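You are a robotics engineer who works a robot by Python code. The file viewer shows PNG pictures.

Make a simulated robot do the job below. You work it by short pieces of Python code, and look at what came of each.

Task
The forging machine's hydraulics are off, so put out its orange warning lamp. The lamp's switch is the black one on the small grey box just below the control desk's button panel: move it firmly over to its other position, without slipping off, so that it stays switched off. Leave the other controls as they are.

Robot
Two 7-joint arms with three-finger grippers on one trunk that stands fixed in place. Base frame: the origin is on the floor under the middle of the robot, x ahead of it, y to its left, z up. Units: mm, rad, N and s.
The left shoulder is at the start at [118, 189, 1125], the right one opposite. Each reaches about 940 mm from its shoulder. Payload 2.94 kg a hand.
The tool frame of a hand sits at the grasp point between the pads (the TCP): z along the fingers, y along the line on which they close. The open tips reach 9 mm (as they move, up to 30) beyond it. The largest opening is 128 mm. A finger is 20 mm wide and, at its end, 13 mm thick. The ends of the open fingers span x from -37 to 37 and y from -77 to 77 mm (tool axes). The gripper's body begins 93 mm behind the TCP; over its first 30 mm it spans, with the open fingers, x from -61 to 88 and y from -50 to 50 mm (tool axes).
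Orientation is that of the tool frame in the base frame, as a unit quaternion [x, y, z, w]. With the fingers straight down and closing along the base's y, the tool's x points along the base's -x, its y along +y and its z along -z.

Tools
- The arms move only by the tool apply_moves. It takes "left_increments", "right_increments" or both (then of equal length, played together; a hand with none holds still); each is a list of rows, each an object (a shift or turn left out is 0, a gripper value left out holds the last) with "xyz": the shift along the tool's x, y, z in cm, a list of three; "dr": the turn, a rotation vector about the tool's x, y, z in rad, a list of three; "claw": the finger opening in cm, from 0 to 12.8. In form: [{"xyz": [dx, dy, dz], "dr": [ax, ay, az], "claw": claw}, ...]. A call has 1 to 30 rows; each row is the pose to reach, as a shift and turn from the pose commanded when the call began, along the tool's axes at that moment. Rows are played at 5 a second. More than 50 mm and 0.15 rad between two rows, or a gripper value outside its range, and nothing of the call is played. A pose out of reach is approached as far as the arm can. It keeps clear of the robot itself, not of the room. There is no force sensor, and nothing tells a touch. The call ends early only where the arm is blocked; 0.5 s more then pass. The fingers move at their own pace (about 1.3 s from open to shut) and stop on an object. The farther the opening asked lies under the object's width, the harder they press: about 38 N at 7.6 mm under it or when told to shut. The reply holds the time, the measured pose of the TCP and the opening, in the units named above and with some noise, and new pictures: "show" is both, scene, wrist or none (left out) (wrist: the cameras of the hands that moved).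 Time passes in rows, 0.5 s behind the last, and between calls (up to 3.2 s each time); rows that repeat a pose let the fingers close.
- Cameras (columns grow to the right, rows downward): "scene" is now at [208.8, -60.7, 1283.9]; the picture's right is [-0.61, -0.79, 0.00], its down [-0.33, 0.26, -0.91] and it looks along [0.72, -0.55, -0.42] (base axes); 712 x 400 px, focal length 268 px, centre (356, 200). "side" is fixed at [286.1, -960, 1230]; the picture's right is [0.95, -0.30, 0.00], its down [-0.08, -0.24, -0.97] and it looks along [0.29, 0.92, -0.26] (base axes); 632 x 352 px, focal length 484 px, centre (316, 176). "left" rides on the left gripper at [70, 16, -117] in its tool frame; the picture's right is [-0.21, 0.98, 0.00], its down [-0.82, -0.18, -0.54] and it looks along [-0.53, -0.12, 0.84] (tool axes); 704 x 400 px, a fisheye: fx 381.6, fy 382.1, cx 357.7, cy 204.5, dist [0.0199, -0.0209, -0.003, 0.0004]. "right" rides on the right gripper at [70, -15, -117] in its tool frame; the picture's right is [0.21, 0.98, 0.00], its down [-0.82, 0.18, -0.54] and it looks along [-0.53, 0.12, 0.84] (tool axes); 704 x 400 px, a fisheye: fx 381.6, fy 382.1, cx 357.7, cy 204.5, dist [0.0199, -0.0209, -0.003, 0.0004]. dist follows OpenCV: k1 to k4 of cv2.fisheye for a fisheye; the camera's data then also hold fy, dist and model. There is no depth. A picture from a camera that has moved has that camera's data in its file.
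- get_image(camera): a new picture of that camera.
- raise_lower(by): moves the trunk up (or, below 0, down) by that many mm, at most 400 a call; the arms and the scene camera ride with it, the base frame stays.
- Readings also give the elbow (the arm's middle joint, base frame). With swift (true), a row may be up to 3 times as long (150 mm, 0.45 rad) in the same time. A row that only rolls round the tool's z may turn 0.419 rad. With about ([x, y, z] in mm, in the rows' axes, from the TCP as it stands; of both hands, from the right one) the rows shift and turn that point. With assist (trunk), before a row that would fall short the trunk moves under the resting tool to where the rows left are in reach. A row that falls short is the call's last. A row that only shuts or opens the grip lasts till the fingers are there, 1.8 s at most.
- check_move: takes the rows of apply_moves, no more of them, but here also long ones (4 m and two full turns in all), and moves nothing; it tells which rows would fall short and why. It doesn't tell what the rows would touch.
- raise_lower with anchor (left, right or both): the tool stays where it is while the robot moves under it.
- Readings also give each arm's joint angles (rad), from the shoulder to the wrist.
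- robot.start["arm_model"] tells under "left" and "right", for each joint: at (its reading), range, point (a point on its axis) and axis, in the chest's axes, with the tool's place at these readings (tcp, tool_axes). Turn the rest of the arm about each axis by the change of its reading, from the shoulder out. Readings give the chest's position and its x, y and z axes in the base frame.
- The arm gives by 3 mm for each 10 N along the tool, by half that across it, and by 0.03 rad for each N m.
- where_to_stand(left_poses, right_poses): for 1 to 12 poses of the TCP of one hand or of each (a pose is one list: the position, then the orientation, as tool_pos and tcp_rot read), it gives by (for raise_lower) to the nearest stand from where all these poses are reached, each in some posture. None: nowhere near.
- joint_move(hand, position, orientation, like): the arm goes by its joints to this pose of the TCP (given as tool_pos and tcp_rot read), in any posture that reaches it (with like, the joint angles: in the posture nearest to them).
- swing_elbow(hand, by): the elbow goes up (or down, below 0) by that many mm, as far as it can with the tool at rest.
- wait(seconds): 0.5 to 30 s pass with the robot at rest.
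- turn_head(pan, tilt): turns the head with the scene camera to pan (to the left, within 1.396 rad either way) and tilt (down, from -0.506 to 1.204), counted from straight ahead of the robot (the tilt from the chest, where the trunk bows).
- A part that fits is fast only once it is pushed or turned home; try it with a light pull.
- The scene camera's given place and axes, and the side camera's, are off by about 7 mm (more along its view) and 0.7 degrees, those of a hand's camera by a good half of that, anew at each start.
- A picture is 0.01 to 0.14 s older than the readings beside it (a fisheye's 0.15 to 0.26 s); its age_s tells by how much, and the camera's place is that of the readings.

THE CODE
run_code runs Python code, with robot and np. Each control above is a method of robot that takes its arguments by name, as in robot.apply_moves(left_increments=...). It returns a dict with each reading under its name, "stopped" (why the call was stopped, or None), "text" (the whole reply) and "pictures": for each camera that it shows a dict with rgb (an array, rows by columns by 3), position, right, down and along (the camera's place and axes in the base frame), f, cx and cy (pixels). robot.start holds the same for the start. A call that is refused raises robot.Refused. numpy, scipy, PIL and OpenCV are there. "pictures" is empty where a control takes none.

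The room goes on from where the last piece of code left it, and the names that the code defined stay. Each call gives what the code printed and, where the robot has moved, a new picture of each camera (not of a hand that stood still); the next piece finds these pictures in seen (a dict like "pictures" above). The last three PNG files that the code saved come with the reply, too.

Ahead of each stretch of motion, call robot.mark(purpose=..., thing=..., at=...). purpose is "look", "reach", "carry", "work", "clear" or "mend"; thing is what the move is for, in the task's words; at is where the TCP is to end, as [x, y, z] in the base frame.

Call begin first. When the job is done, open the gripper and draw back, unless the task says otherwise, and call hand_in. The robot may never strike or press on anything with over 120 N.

Request:
begin()

```text
The code runs in /workdir/runs/start0.
t: 0.0
left_tool_pos: [488.8, -9.2, 1056.2]
left_tcp_rot: [0.0, 1.0, 0.0, 0.0]
left_grip_width: 128.0
left_joint angles: [2.051, 0.82, -0.817, 1.92, 1.768, -2.011, 1.606]
left_elbow: [467.2, 292.0, 1146.8]
right_tool_pos: [400.6, -544.9, 1125.0]
right_tcp_rot: [0.0, 1.0, 0.0, -0.001]
right_grip_width: 128.1
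right_joint angles: [-0.78, 1.688, 1.799, 1.6, 1.819, -2.011, 0.12]
right_elbow: [100.0, -551.9, 1212.5]
trunk travel left (down, up): [-325.0, 222.0]
chest position: [68.2, 0.4, 1121.7]
chest axes: [[0.8356, -0.0002, -0.5493], [0.0002, 1.0, 0.0], [0.5493, -0.0001, 0.8356]]
head pan, tilt: [-0.656, 0.436]
at 0 s; pictures: scene, right, left, side
```

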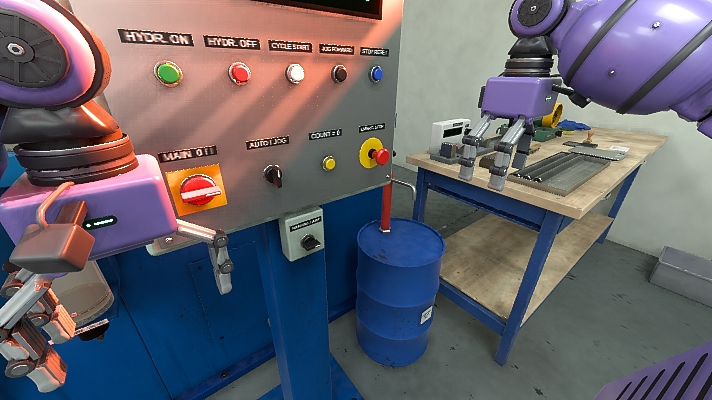

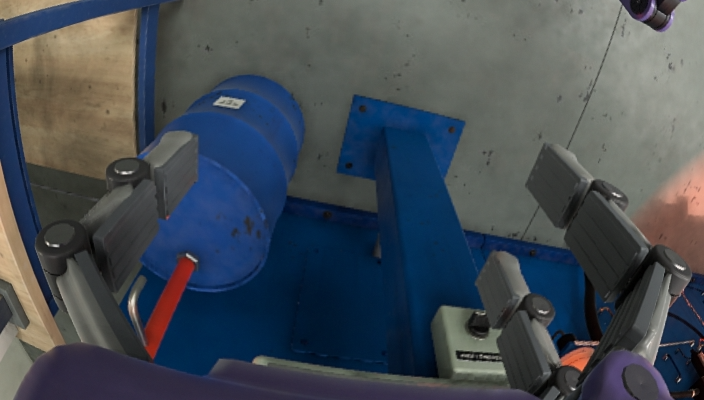

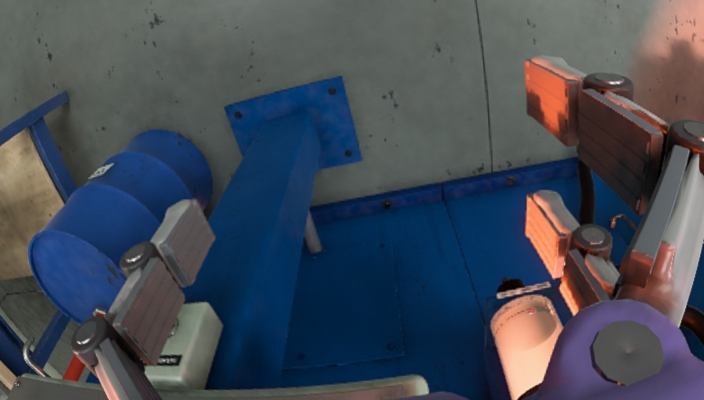

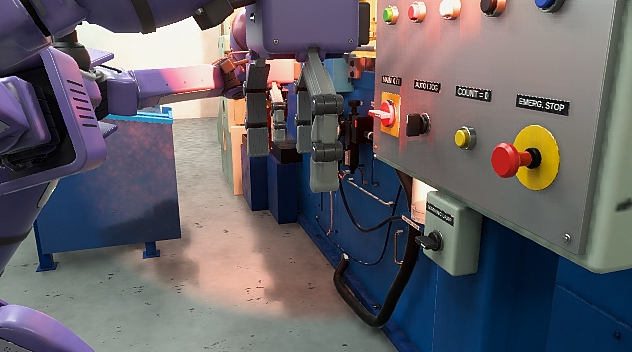

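```python
from PIL import Image
import cv2
st=robot.start
print(st.keys())
P=st['pictures']
for k,v in P.items():
    print(k,{a:(b if a!='rgb' else b.shape) for a,b in v.items()})
def crop(pic,x0,y0,x1,y1,s,name):
    im=Image.fromarray(pic['rgb'][y0:y1,x0:x1]).resize(((x1-x0)*s,(y1-y0)*s),Image.BICUBIC)
    im.save(name)
crop(P['scene'],270,195,340,270,12,'a.png')
crop(P['side'],400,180,500,290,9,'b.png')
crop(P['right'],420,290,520,390,9,'c.png')
print(st['arm_model'])
```

```text
dict_keys(['stopped', 'text', 't', 'left_tool_pos', 'left_tcp_rot', 'left_grip_width', 'left_joint angles', 'left_elbow', 'right_tool_pos', 'right_tcp_rot', 'right_grip_width', 'right_joint angles', 'right_elbow', 'trunk travel left (down, up)', 'chest position', 'chest axes', 'head pan, tilt', 'pictures', 'arm_model'])
scene {'position': array([ 208.8,  -60.7, 1283.9]), 'right': array([-0.6096, -0.7927,  0.    ]), 'down': array([-0.3346,  0.2573, -0.9065]), 'along': array([ 0.7186, -0.5526, -0.4221]), 'f': 267.6, 'cx': 356.0, 'cy': 200.0, 'age_s': 0.075, 'rgb': (400, 712, 3)}
right {'position': array([ 330.6, -559.6, 1243.1]), 'right': array([-0.2146,  0.9767, -0.0013]), 'down': array([0.8219, 0.1814, 0.5399]), 'along': array([ 0.5276,  0.1148, -0.8417]), 'f': 381.6, 'cx': 357.7, 'cy': 204.5, 'fy': 382.1, 'dist': array([ 0.0199, -0.0209, -0.003 ,  0.0004]), 'model': 'fisheye', 'age_s': 0.253, 'rgb': (400, 704, 3)}
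left {'position': array([ 417.8,    6.1, 1173.5]), 'right': array([2.139e-01, 9.769e-01, 6.000e-04]), 'down': array([ 0.8219, -0.1803,  0.5403]), 'along': array([ 0.528 , -0.115 , -0.8415]), 'f': 381.6, 'cx': 357.7, 'cy': 204.5, 'fy': 382.1, 'dist': array([ 0.0199, -0.0209, -0.003 ,  0.0004]), 'model': 'fisheye', 'age_s': 0.162, 'rgb': (400, 704, 3)}
side {'position': array([ 286.1, -960. , 1230. ]), 'right': array([ 0.9539, -0.3001,  0.    ]), 'down': array([-0.0768, -0.2442, -0.9667]), 'along': array([ 0.2901,  0.9221, -0.256 ]), 'f': 483.6, 'cx': 316.0, 'cy': 176.0, 'age_s': 0.083, 'rgb': (352, 632, 3)}
{'left': {'at': [2.05129, 0.82065, -0.81594, 1.92039, 1.76767, -2.0101, 1.60518], 'range': [[-1.15192, 2.96706], [-0.40143, 2.56563], [-2.56563, 2.56563], [0.03491, 2.51327], [-2.86234, 2.86234], [-2.00713, 2.00713], [-3.00197, 3.00197]], 'point': [[20.0, 125.6, 0.0], [39.1, 189.3, 30.1], [123.1, 228.2, 88.0], [319.3, 293.1, 240.4], [314.1, 197.4, 298.3], [254.9, -9.3, 375.7], [285.1, -9.3, 329.7]], 'axis': [[0.0, -0.9553, -0.2955], [-0.4622, -0.2621, 0.8472], [-0.7693, -0.3568, -0.53], [0.6389, -0.4235, -0.6422], [0.2591, 0.9045, -0.3387], [-0.8353, 0.0338, -0.5488], [-0.5491, 0.0001, 0.8358]], 'slides': [False, False, False, False, False, False, False], 'tcp': [385.6, -9.3, 176.7], 'tool_axes': [[-0.8358, -0.0006, -0.5491], [-0.0005, 1.0, -0.0004], [0.5491, -0.0001, -0.8358]]}, 'right': {'at': [-0.78034, 1.68843, 1.79874, 1.60082, 1.81916, -2.0101, 0.1206], 'range': [[-1.15192, 2.96706], [-0.40143, 2.56563], [-2.56563, 2.56563], [0.03491, 2.51327], [-2.86234, 2.86234], [-2.00713, 2.00713], [-3.00197, 3.00197]], 'point': [[20.0, -125.6, 0.0], [4.8, -196.7, 6.0], [-9.1, -303.5, 24.3], [-25.5, -550.1, 93.6], [26.6, -568.9, 191.0], [144.7, -544.0, 385.0], [174.9, -544.1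, 339.0]], 'axis': [[0.0, -0.9553, 0.2955], [-0.7106, 0.2079, 0.6721], [-0.1276, -0.9776, 0.1675], [-0.8486, 0.195, 0.4918], [0.5171, 0.1088, 0.849], [0.1, -0.9928, 0.0663], [0.5495, -0.0004, -0.8355]], 'slides': [False, False, False, False, False, False, False], 'tcp': [275.5, -544.1, 186.1], 'tool_axes': [[-0.8355, 0.0003, -0.5495], [0.0005, 1.0, -0.0002], [0.5495, -0.0004, -0.8355]]}}
at 0 s; pictures: a.png, b.png, c.png
```

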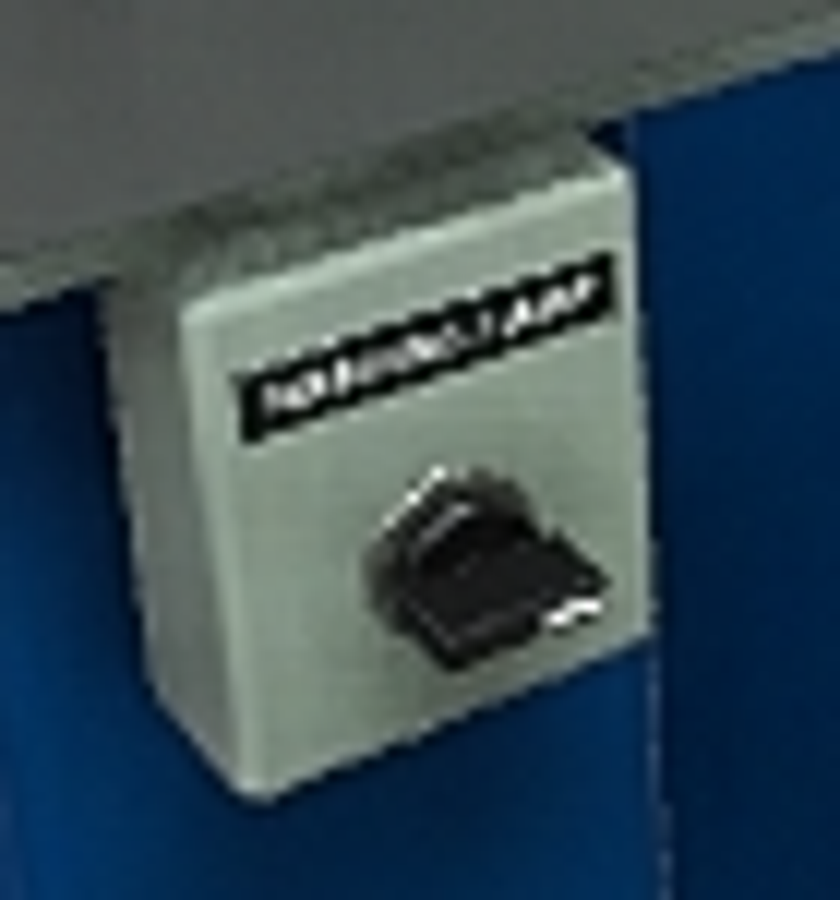

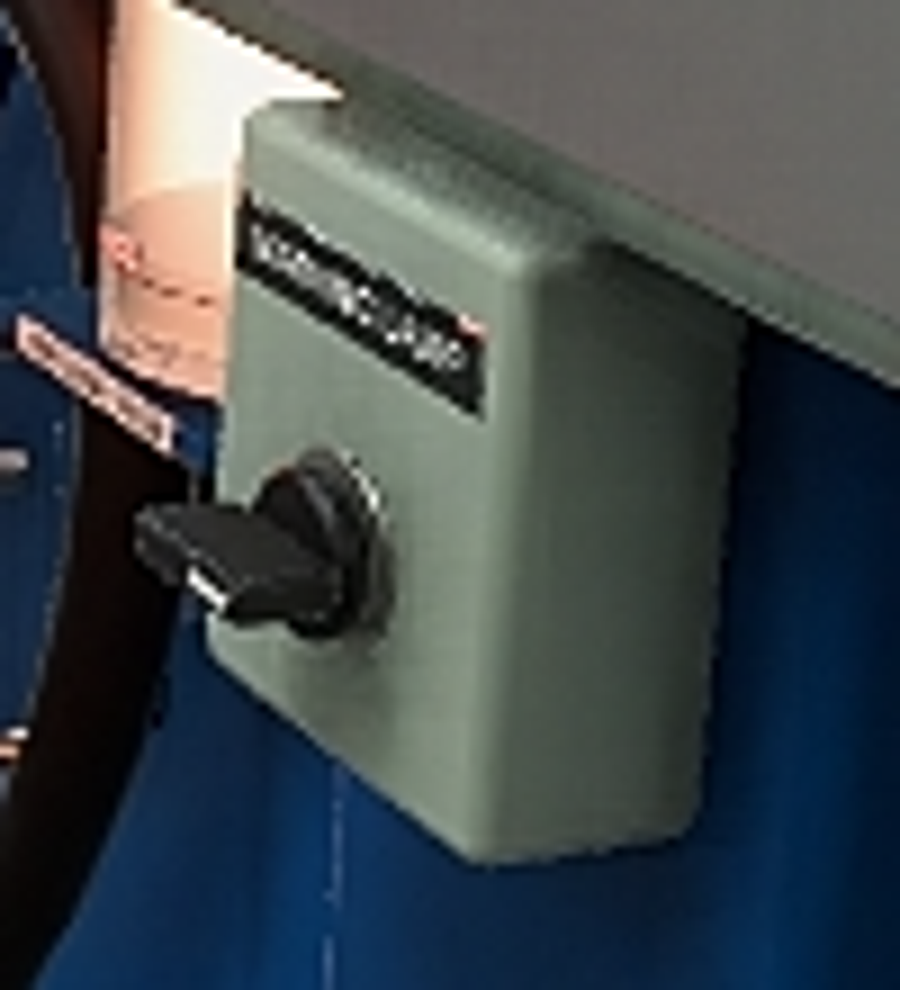

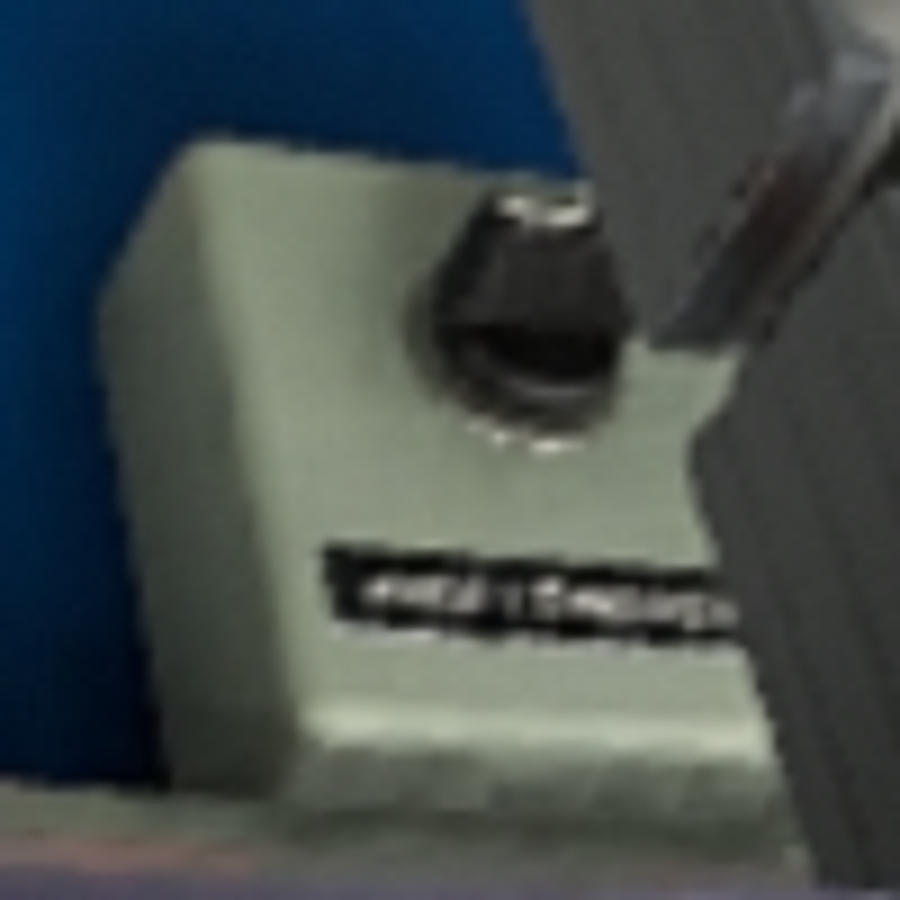

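```python
def avg(cam,n=8):
    ims=[];p=None
    for i in range(n):
        r=robot.get_image(camera=cam); p=r['pictures'][cam]; ims.append(p['rgb'].astype(float))
    q=dict(p); q['rgb']=np.clip(np.mean(ims,0),0,255).astype(np.uint8); return q,r['t'] if 't' in r else None
A={}
for c in ['scene','side','right','left']:
    A[c],t=avg(c,4); print(t)
def cropg(pic,x0,y0,x1,y1,s,name,g=0.6):
    a=pic['rgb'][y0:y1,x0:x1].astype(float)/255
    a=(a**g*255).astype(np.uint8)
    Image.fromarray(a).resize(((x1-x0)*s,(y1-y0)*s),Image.LANCZOS).save(name)
cropg(A['scene'],290,225,330,260,24,'a.png')
cropg(A['side'],408,222,452,258,22,'b.png')
cropg(A['side'],396,100,440,145,22,'c.png')
```

```text
None
None
None
None
at 0 s; pictures: a.png, b.png, c.png
```

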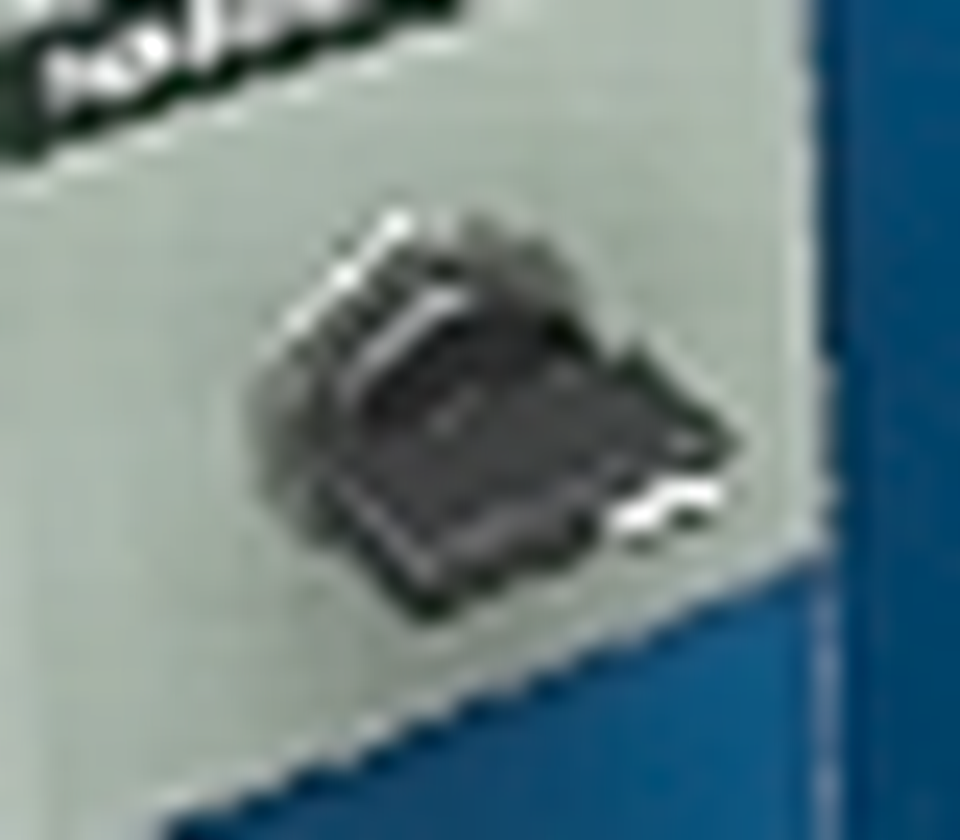

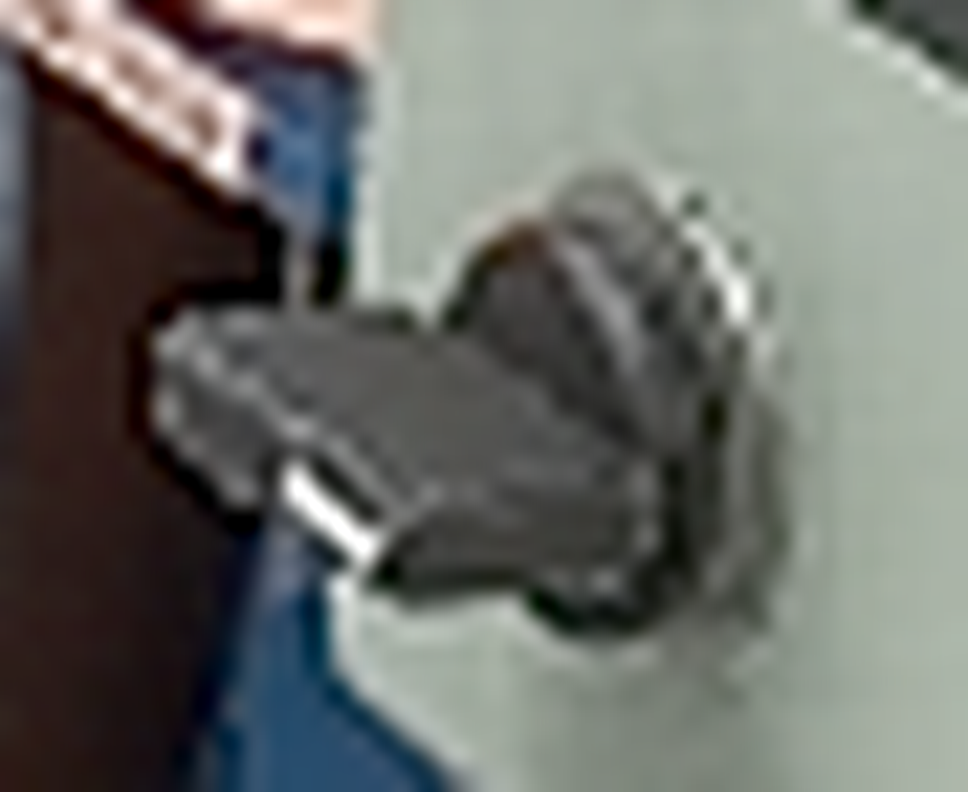

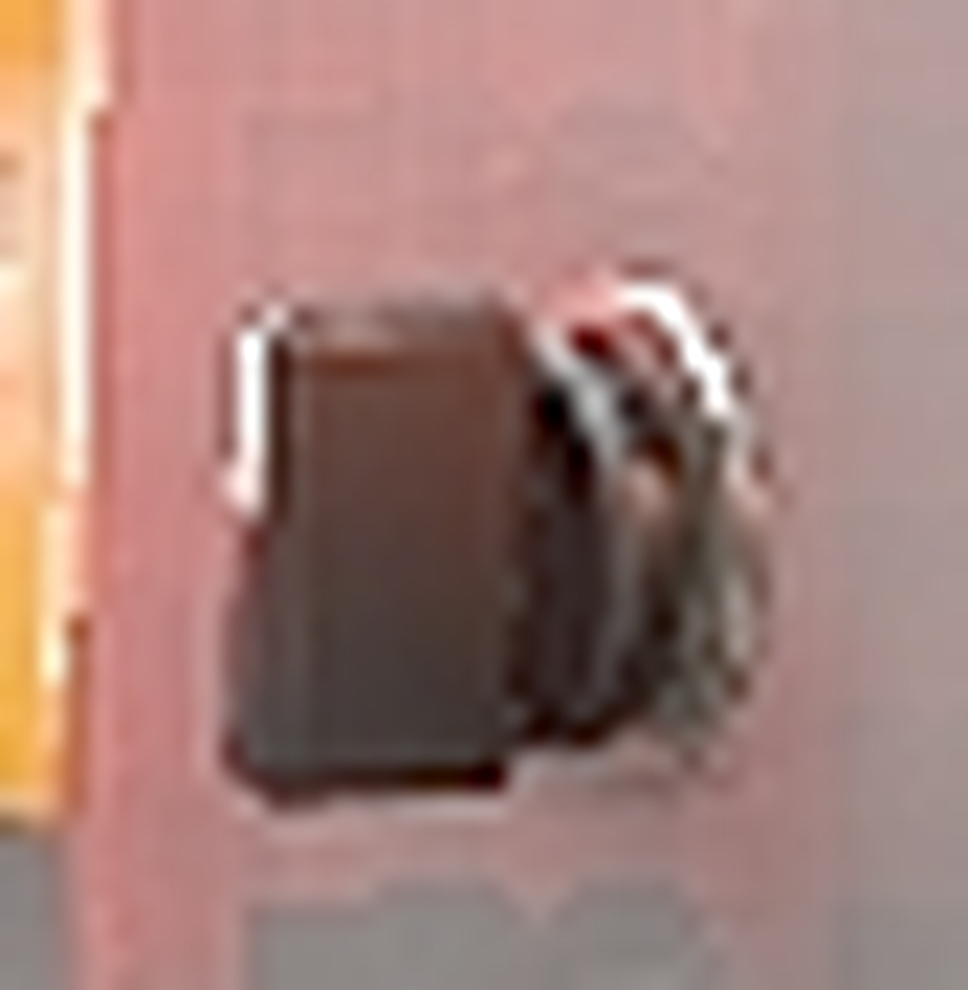

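```python
from scipy.spatial.transform import Rotation as Rot
from scipy.optimize import least_squares
def ray(p,u,v):
    if p.get('model')=='fisheye':
        K=np.array([[p['f'],0,p['cx']],[0,p['fy'],p['cy']],[0,0,1]])
        xy=cv2.fisheye.undistortPoints(np.array([[[u,v]]],float),K,np.array(p['dist'],float))[0,0]
    else: xy=np.array([(u-p['cx'])/p['f'],(v-p['cy'])/p['f']])
    d=xy[0]*p['right']+xy[1]*p['down']+p['along']
    return np.array(p['position'],float),d/np.linalg.norm(d)
def proj(p,X):
    X=np.atleast_2d(X)-p['position']
    c=np.stack([X@p['right'],X@p['down'],X@p['along']],1)
    if p.get('model')=='fisheye':
        r=np.hypot(c[:,0],c[:,1]); th=np.arctan2(r,c[:,2]); k=p['dist']
        td=th*(1+k[0]*th**2+k[1]*th**4+k[2]*th**6+k[3]*th**8)
        return np.stack([p['f']*td*c[:,0]/r+p['cx'],p['fy']*td*c[:,1]/r+p['cy']],1)
    return np.stack([p['f']*c[:,0]/c[:,2]+p['cx'],p['f']*c[:,1]/c[:,2]+p['cy']],1)
def tri(rs):
    M=np.zeros((3,3));b=np.zeros(3)
    for o,d in rs:
        Q=np.eye(3)-np.outer(d,d);M+=Q;b+=Q@o
    X=np.linalg.solve(M,b)
    return X.round(1),[round(float(np.linalg.norm(np.cross(X-o,d))),1) for o,d in rs]
S,D,Rr,L=A['scene'],A['side'],A['right'],A['left']
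sc=lambda x,y:ray(S,270+x/12,195+y/12)
sd=lambda x,y:ray(D,400+x/9,180+y/9)
rr=lambda x,y:ray(Rr,420+x/9,290+y/9)
print('mark',tri([sc(573,612),sd(205,587),rr(545,210)]))
print('mark',tri([sc(573,612),sd(205,587)]))
print('box TR',tri([sc(628,175),sd(520,262),rr(312,722)]))
print('box BR',tri([sc(652,632),sd(485,860),rr(190,143)]))
print('box TL',tri([sc(190,318),sd(250,125)]))
print('box BL',tri([sc(250,797),sd(208,650)]))
print('label TR',tri([sc(612,253),sd(487,335),rr(335,620)]))
print('label BR',tri([sc(617,318),sd(483,415),rr(323,545)]))
print('label TL',tri([sc(236,375),sd(245,190)]))
print('label BL',tri([sc(243,445),sd(238,265)]))
print('estop',tri([ray(S,383,157),ray(D,501,160)]))
print('yellow',tri([ray(S,330,164),ray(D,460,138)]))
print('screw',tri([ray(S,377,180),ray(D,568,238)]))
print('green',tri([ray(S,170,73),ray(D,387,15)]))
print('white',tri([ray(S,297,73),ray(D,446,8)]))
cropg(S,130,0,420,280,4,'a.png',0.8)
cropg(D,350,0,632,300,4,'b.png',0.8)
```

```text
mark (array([ 675.7, -310.9,  916.7]), [5.5, 2.2, 5.9])
mark (array([ 676.4, -308.5,  919.2]), [2.8, 2.8])
box TR (array([ 711. , -348.3,  987.5]), [4.6, 2.2, 5.3])
box BR (array([ 712.5, -349. ,  875.1]), [5.6, 1.7, 5.9])
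box TL (array([ 712.9, -253. ,  987.8]), [2.7, 2.7])
box BL (array([ 711.6, -252.7,  879. ]), [3.1, 3.1])
label TR (array([ 709. , -342.7,  971.9]), [5.2, 2.3, 6.3])
label BR (array([ 709.1, -342.6,  957.4]), [4.6, 1.8, 5.4])
label TL (array([ 708.9, -258.8,  976.2]), [2.0, 2.0])
label BL (array([ 708.7, -258.5,  961.1]), [2.1, 2.1])
estop (array([ 663.8, -492.9, 1104.1]), [2.6, 2.6])
yellow (array([ 694. , -361.9, 1105.1]), [1.7, 1.7])
screw (array([ 732.7, -539.1, 1014.4]), [2.4, 2.4])
green (array([ 691.5, -106.7, 1287.7]), [0.8, 0.8])
white (array([ 694.2, -300.5, 1287.3]), [0.5, 0.5])
at 0 s; pictures: a.png, b.png
```

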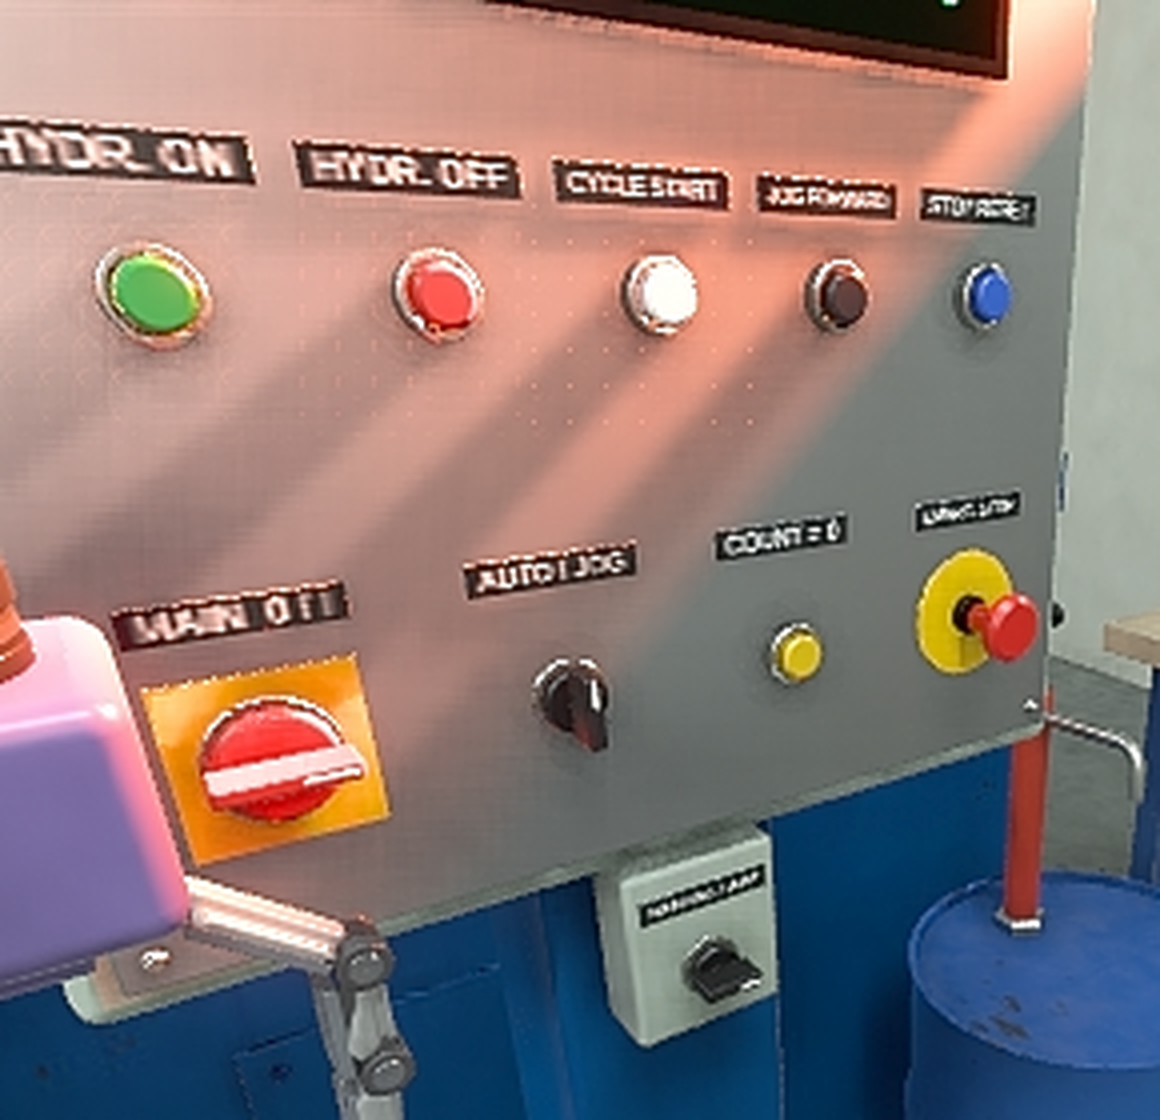

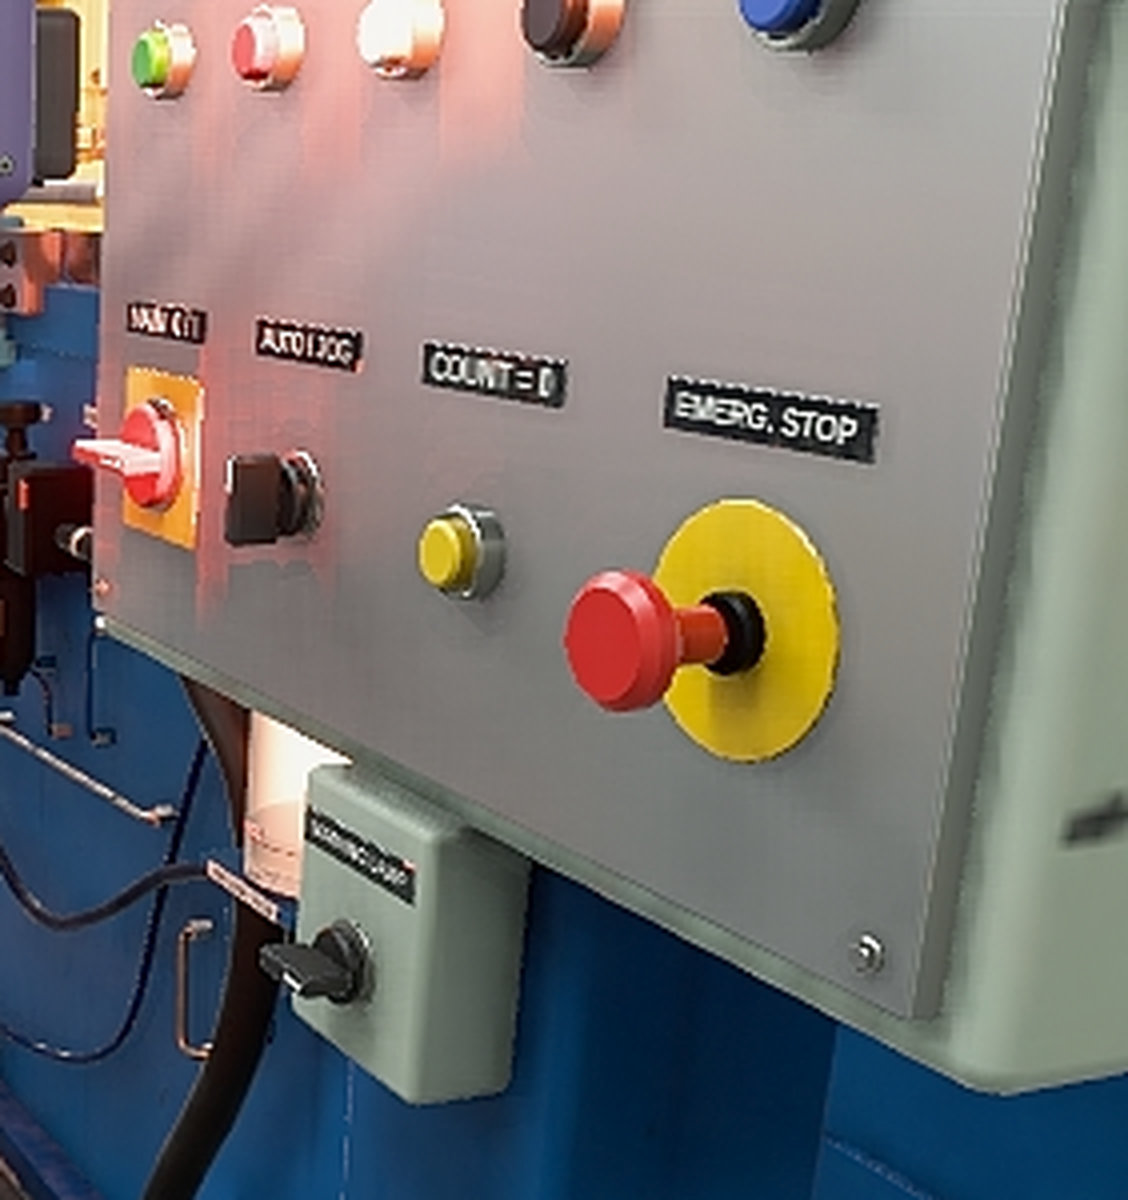

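```python
from scipy.spatial.transform import Slerp
cmd={'p':np.array(st['right_tool_pos'],float),'R':Rot.from_quat(st['right_tcp_rot'])}
def Rtool(phi):
    # tool z along +x; phi: direction of tool x, about +x from +y
    x=np.array([0,np.cos(phi),np.sin(phi)]); z=np.array([1.,0,0]); y=np.cross(z,x)
    return Rot.from_matrix(np.stack([x,y,z],1))
def rows_for(poses,claws=None,c=None):
    c=c or cmd; rows=[]
    for i,(p,R) in enumerate(poses):
        r={'xyz':(c['R'].inv().apply(np.array(p)-c['p'])/10).tolist(),'dr':(c['R'].inv()*R).as_rotvec().tolist()}
        if claws is not None and claws[i] is not None: r['claw']=float(claws[i])
        rows.append(r)
    return rows
def line(p0,R0,p1,R1,n,ease=True):
    sl=Slerp([0,1],Rot.concatenate([R0,R1])); out=[]
    for i in range(1,n+1):
        s=i/n
        if ease: s=0.5*s+0.5*(0.5-0.5*np.cos(np.pi*s))
        out.append((np.array(p0)+(np.array(p1)-p0)*s,sl(min(s,1))))
    return out
for phi in (0,np.pi):
    pre=np.array([605,-300,918.]); g=np.array([680,-300,918.])
    poses=line(cmd['p'],cmd['R'],pre,Rtool(phi),19)+line(pre,Rtool(phi),g,Rtool(phi),2,False)+line(g,Rtool(phi),g,Rtool(phi-1.7),6,False)
    r=robot.check_move(right_increments=rows_for(poses))
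    print(phi,r['text'])
# fingers in tool frame
Rc=cmd['R']
for nm,(u,v) in dict(farA=(545,143),farB=(527,190),nearA=(493,251),nearB=(476,282),thA=(198,137),thB=(196,178)).items():
    o,d=ray(Rr,u,v); o=Rc.inv().apply(o-cmd['p']); d=Rc.inv().apply(d)
    print(nm,[(o+d*(z-o[2])/d[2]).round(1) for z in (9,-20)])
cropg(D,220,20,380,210,6,'a.png',0.8)
cropg(S,450,60,570,200,7,'b.png',0.8)
```

```text
0 every row is in reach
3.141592653589793 right hand would fall short: row 27 (row 27: joint 1, 5 at its end (1 is at the shoulder); short by 2.0 mm and 1.641 rad; another posture of the arm reaches the last pose; with assist the robot looks for a place from which the rows are in reach)
farA [array([33.7, 67.6,  9. ]), array([ 42.1,  48.8, -20. ])]
farB [array([12.3, 69.2,  9. ]), array([ 25.5,  50. , -20. ])]
nearA [array([-20.9,  67.6,   9. ]), array([ -0.1,  48.8, -20. ])]
nearB [array([-40.6,  67.4,   9. ]), array([-15.2,  48.7, -20. ])]
thA [array([  6.9, -62.8,   9. ]), array([ 21.4, -51.8, -20. ])]
thB [array([-11.4, -63.5,   9. ]), array([  7.3, -52.4, -20. ])]
at 0 s; pictures: scene, side, a.png, b.png
```

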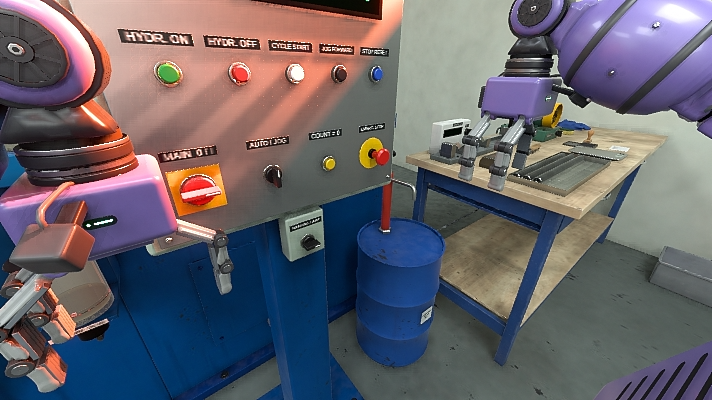

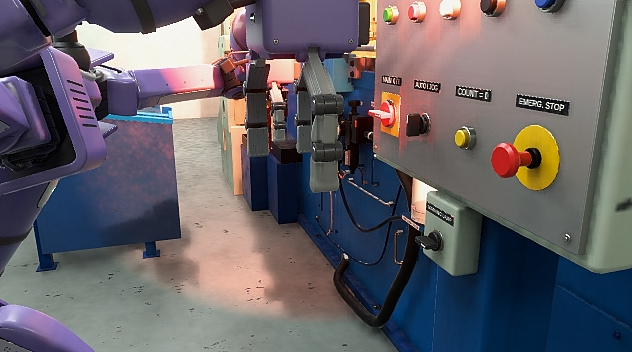

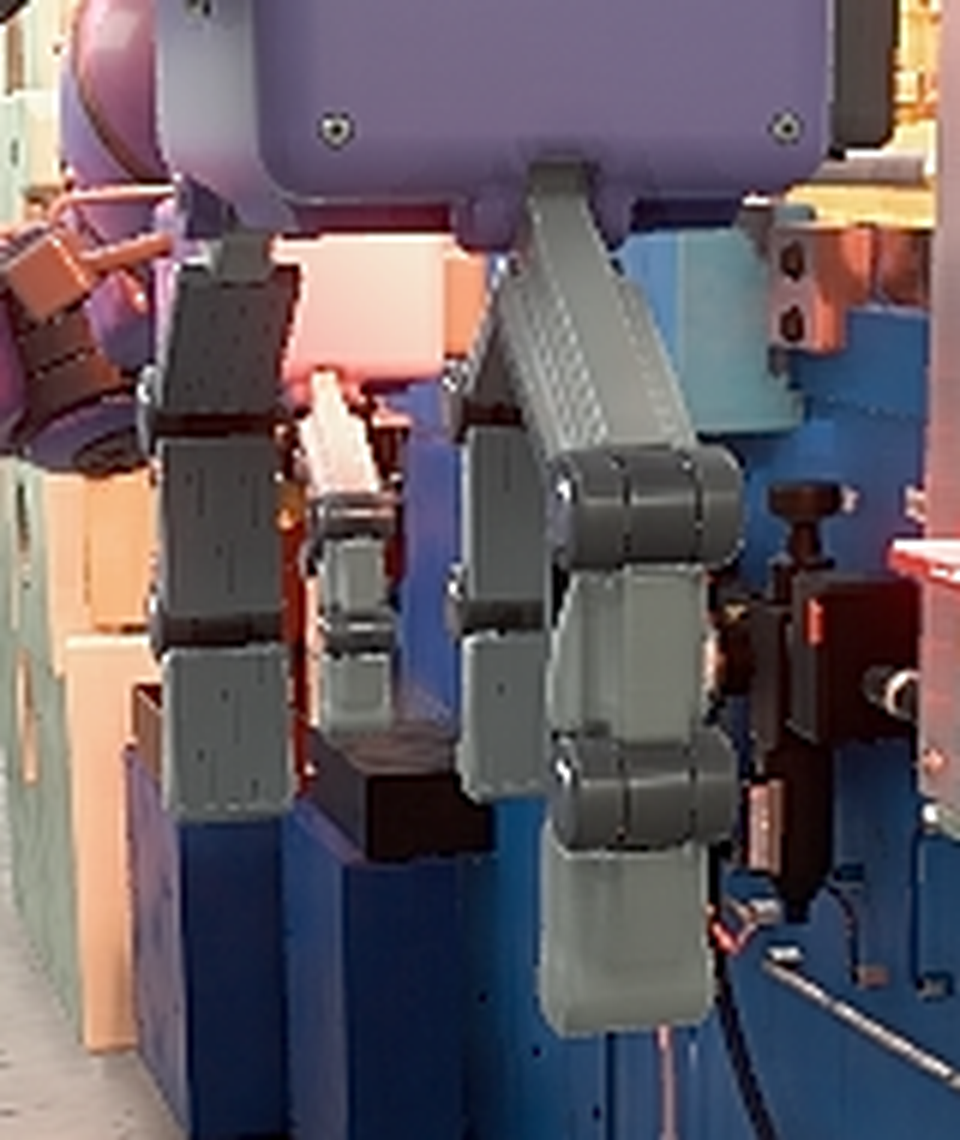

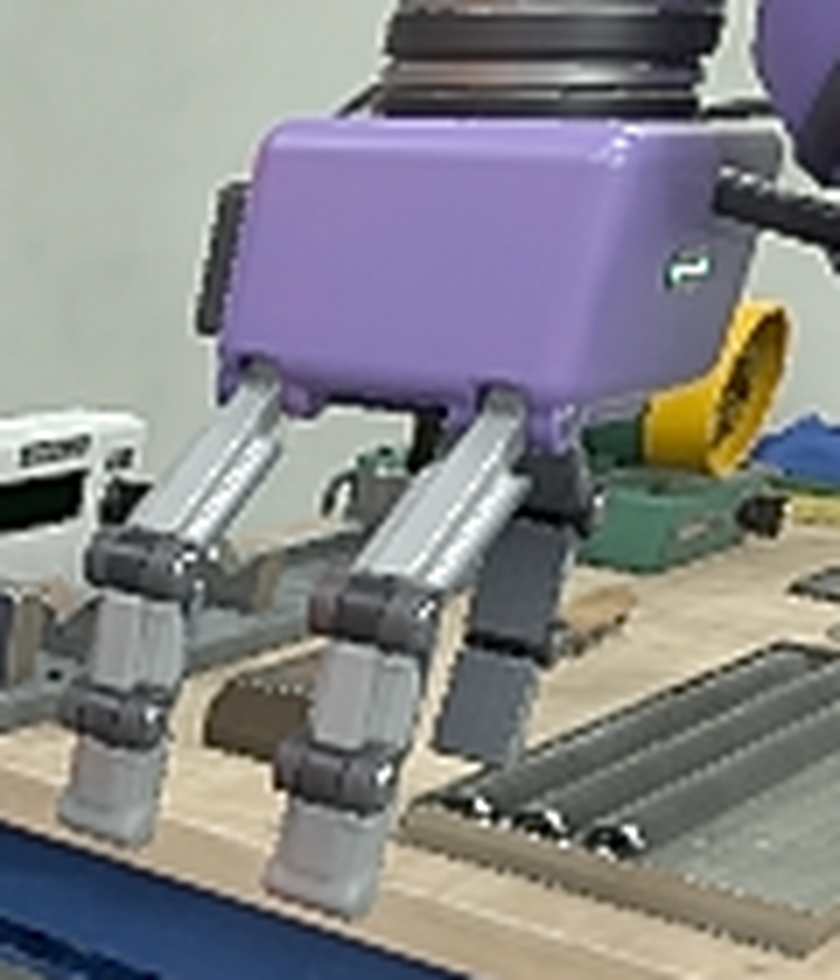

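```python
def go(poses,claws=None,show='both',**kw):
    rows=rows_for(poses,claws)
    r=robot.apply_moves(right_increments=rows,show=show,**kw)
    cmd['p']=np.array(poses[-1][0],float); cmd['R']=poses[-1][1]
    print(r['text']); return r
pre=np.array([610,-300,917.])
poses=line(cmd['p'],cmd['R'],pre,Rtool(0),19)
print(max((poses[i][1].inv()*poses[i+1][1]).magnitude() for i in range(18)))
robot.mark(purpose='reach',thing="the warning lamp's black switch",at=pre.tolist())
r1=go(poses,[12.8+(3.2-12.8)*min(1,(i+1)/14) for i in range(19)])
```

```text
0.1416706389889244
t: 4.6
left_tool_pos: [488.7, -9.1, 1056.3]
left_tcp_rot: [0.0, 1.0, 0.0, 0.0]
left_grip_width: 128.0
left_joint angles: [2.053, 0.822, -0.82, 1.922, 1.768, -2.007, 1.604]
left_elbow: [467.1, 292.8, 1148.7]
right_tool_pos: [610.6, -298.6, 916.8]
right_tcp_rot: [0.499, 0.5, 0.502, 0.5]
right_grip_width: 31.7
right_joint angles: [0.361, 0.567, 0.168, 2.265, -0.082, -0.548, 2.187]
right_elbow: [72.6, -388.1, 795.6]
right joints allow a turn about the tool's z of: [2.269, -6.283]
trunk travel left (down, up): [-325.0, 222.0]
chest position: [68.1, 0.5, 1122.0]
chest axes: [[0.8358, 0.0001, -0.549], [-0.0001, 1.0, 0.0], [0.549, 0.0, 0.8358]]
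head pan, tilt: [-0.656, 0.436]
at 5 s; pictures: scene, right, side
```

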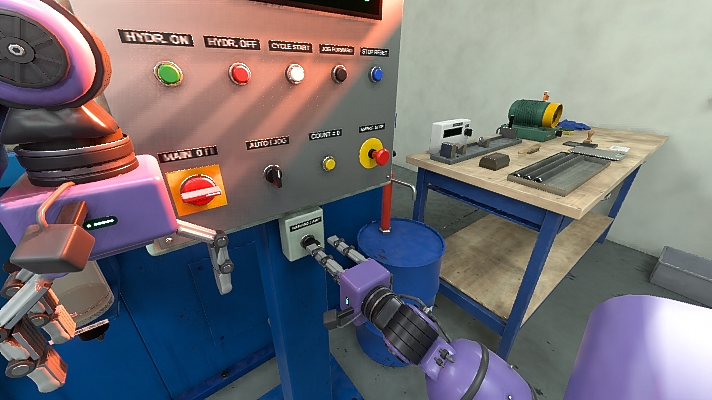

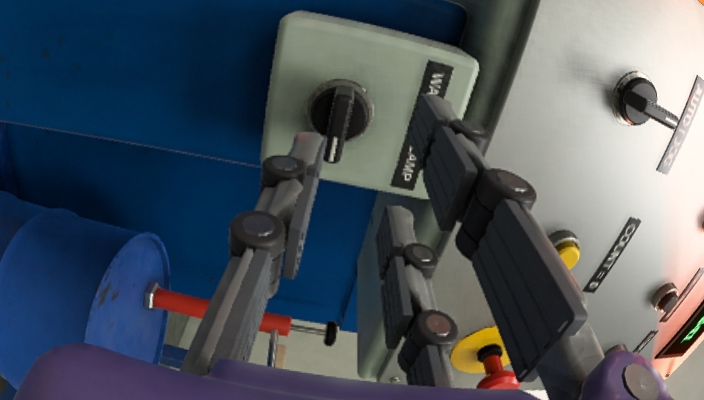

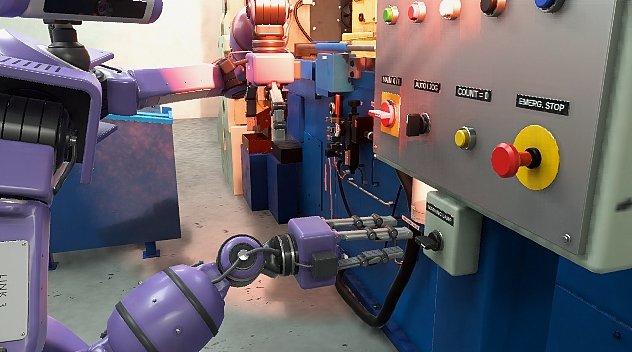

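```python
B={}
for c in ['scene','side','right']:
    B[c],t=avg(c,4)
print({a:b for a,b in B['right'].items() if a!='rgb'})
cropg(B['right'],270,60,470,280,5,'a.png',0.6)
cropg(B['side'],320,190,490,290,7,'b.png',0.7)
cropg(B['right'],295,70,385,175,10,'c.png',0.55)
```

```text
{'position': array([ 494.9, -228.4,  903.5]), 'right': array([-0.0013,  0.2126,  0.9772]), 'down': array([-0.5397, -0.8227,  0.1784]), 'along': array([ 0.8418, -0.5271,  0.1159]), 'f': 381.6, 'cx': 357.7, 'cy': 204.5, 'fy': 382.1, 'dist': array([ 0.0199, -0.0209, -0.003 ,  0.0004]), 'model': 'fisheye', 'age_s': 0.233}
at 5 s; pictures: a.png, b.png, c.png
```

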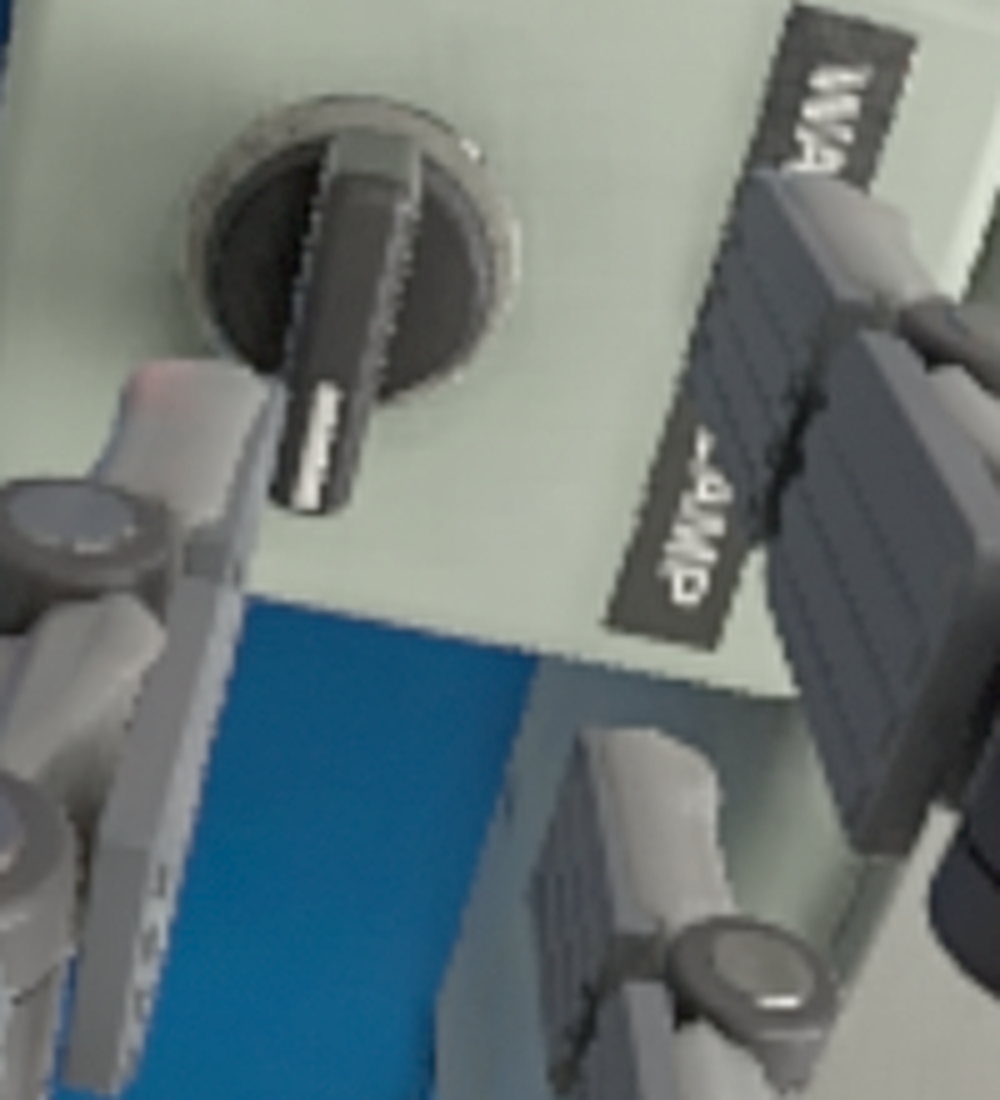

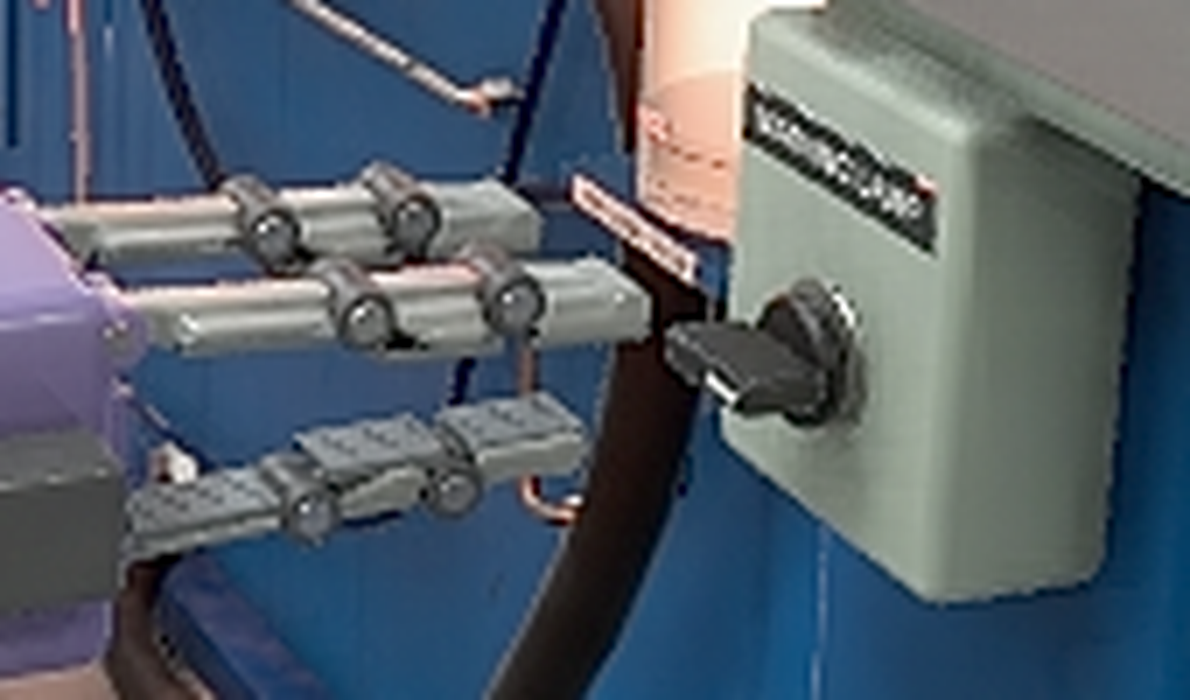

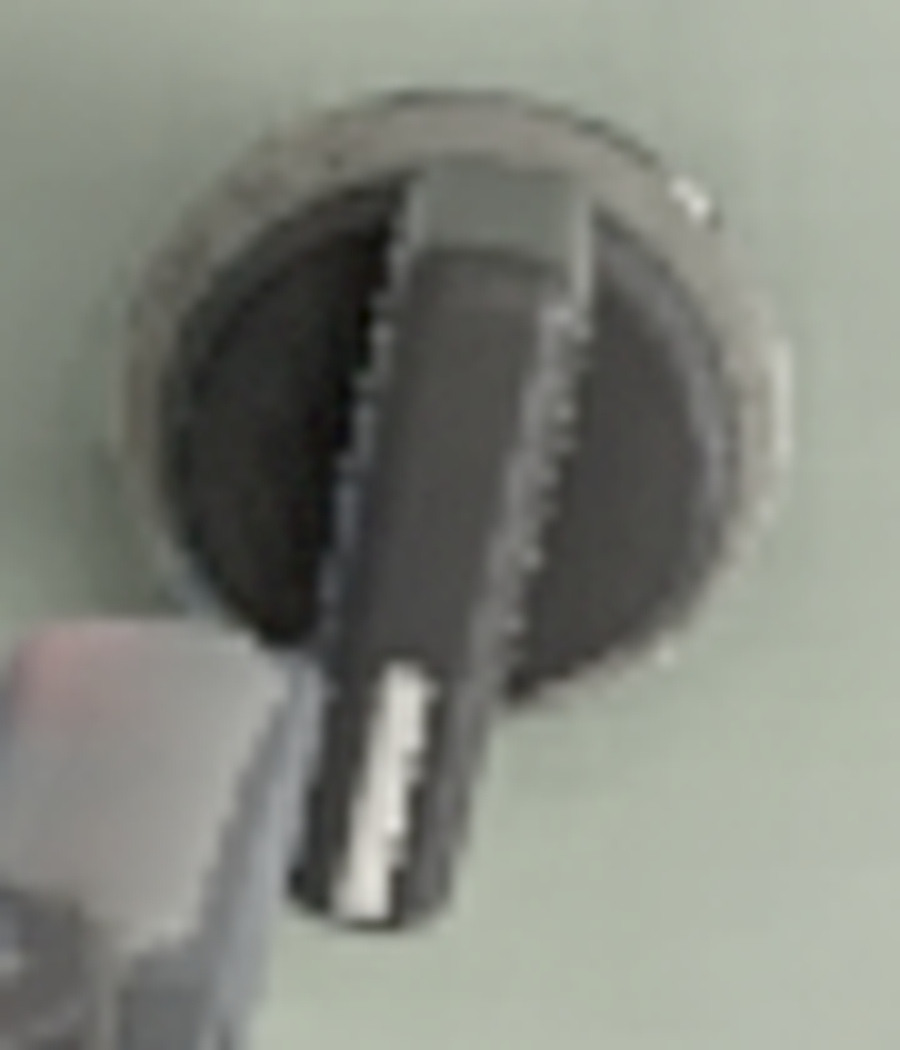

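```python
H=B['right']
def onx(p,u,v,x):
    o,d=ray(p,u,v); return (o+d*(x-o[0])/d[0]).round(1)
hc=lambda x,y:(295+x/10-0.5,70+y/10-0.5)
ha=lambda x,y:(270+x/5-0.5,60+y/5-0.5)
for nm,uv,x in [('ring top',hc(455,92),710),('ring l',hc(112,410),707),('ring r',hc(795,400),707),('disc l',hc(165,440),699),('disc r',hc(738,450),699),
  ('wing far front',hc(480,275),677),('wing far base',hc(500,165),697),('mark0',hc(408,668),676),('mark1',hc(362,915),676),('wing near',hc(365,930),677),
  ('wl',hc(335,560),679),('wr',hc(535,580),679),
  ('label TL',ha(917,38),709),('label BL',ha(795,3),709),('label TR',ha(715,652),709),('label BR',ha(603,627),709)]:
    print(nm,onx(H,*uv,x))
pT=np.array(r1['right_tool_pos']);RT=Rot.from_quat(r1['right_tcp_rot'])
for nm,uv in dict(f1a=ha(755,172),f1b=ha(688,385),f2a=ha(583,735),f2b=ha(532,885),tha=ha(277,378),thout=ha(135,365)).items():
    o,d=ray(H,*uv); o=RT.inv().apply(o-pT); d=RT.inv().apply(d)
    print(nm,[(o+d*(z-o[2])/d[2]).round(1) for z in (30,25)])
s2=lambda x,y:(320+x/7-0.5,190+y/7-0.5)
print('f1b',tri([ray(H,*ha(688,385)),ray(B['side'],*s2(541,250))]))
print('f2b',tri([ray(H,*ha(532,885)),ray(B['side'],*s2(652,335))]))
print('tha',tri([ray(H,*ha(277,378)),ray(B['side'],*s2(545,393))]))
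cropg(H,250,0,490,210,5,'a.png',0.7)
cropg(B['scene'],275,200,375,290,11,'b.png',0.7)
cropg(B['side'],375,205,455,270,14,'c.png',0.7)
```

```text
ring top [ 710.  -282.2  905.2]
ring l [ 707.  -304.1  889.3]
ring r [ 707.  -295.4  928. ]
disc l [ 699.  -302.5  893. ]
disc r [ 699.  -296.5  924.7]
wing far front [ 677.  -282.8  908. ]
wing far base [ 697.  -282.5  908.3]
mark0 [ 676.  -303.8  908.5]
mark1 [ 676.  -318.2  908.7]
wing near [ 677.  -319.5  909. ]
wl [ 679.  -299.9  903.7]
wr [ 679.  -298.9  914. ]
label TL [ 709.  -260.1  966.3]
label BL [ 709.  -259.9  951.4]
label TR [ 709.  -343.8  965.7]
label BR [ 709.  -343.3  950.3]
f1a [array([34.7, 19.8, 30. ]), array([36. , 18.7, 25. ])]
f1b [array([15.8, 19.5, 30. ]), array([17.7, 18.4, 25. ])]
f2a [array([-19.4,  19.6,  30. ]), array([-16.3,  18.5,  25. ])]
f2b [array([-37.1,  19.2,  30. ]), array([-33.4,  18. ,  25. ])]
tha [array([  9.1, -13.7,  30. ]), array([ 11.2, -13.7,  25. ])]
thout [array([  7.9, -25.4,  30. ]), array([ 10., -25.,  25.])]
f1b (array([ 641.3, -281.2,  940.9]), [4.7, 4.7])
f2b (array([ 641.3, -334.2,  940.1]), [4.4, 4.4])
tha (array([ 639.8, -287.2,  907.3]), [4.4, 4.4])
at 5 s; pictures: a.png, b.png, c.png
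```

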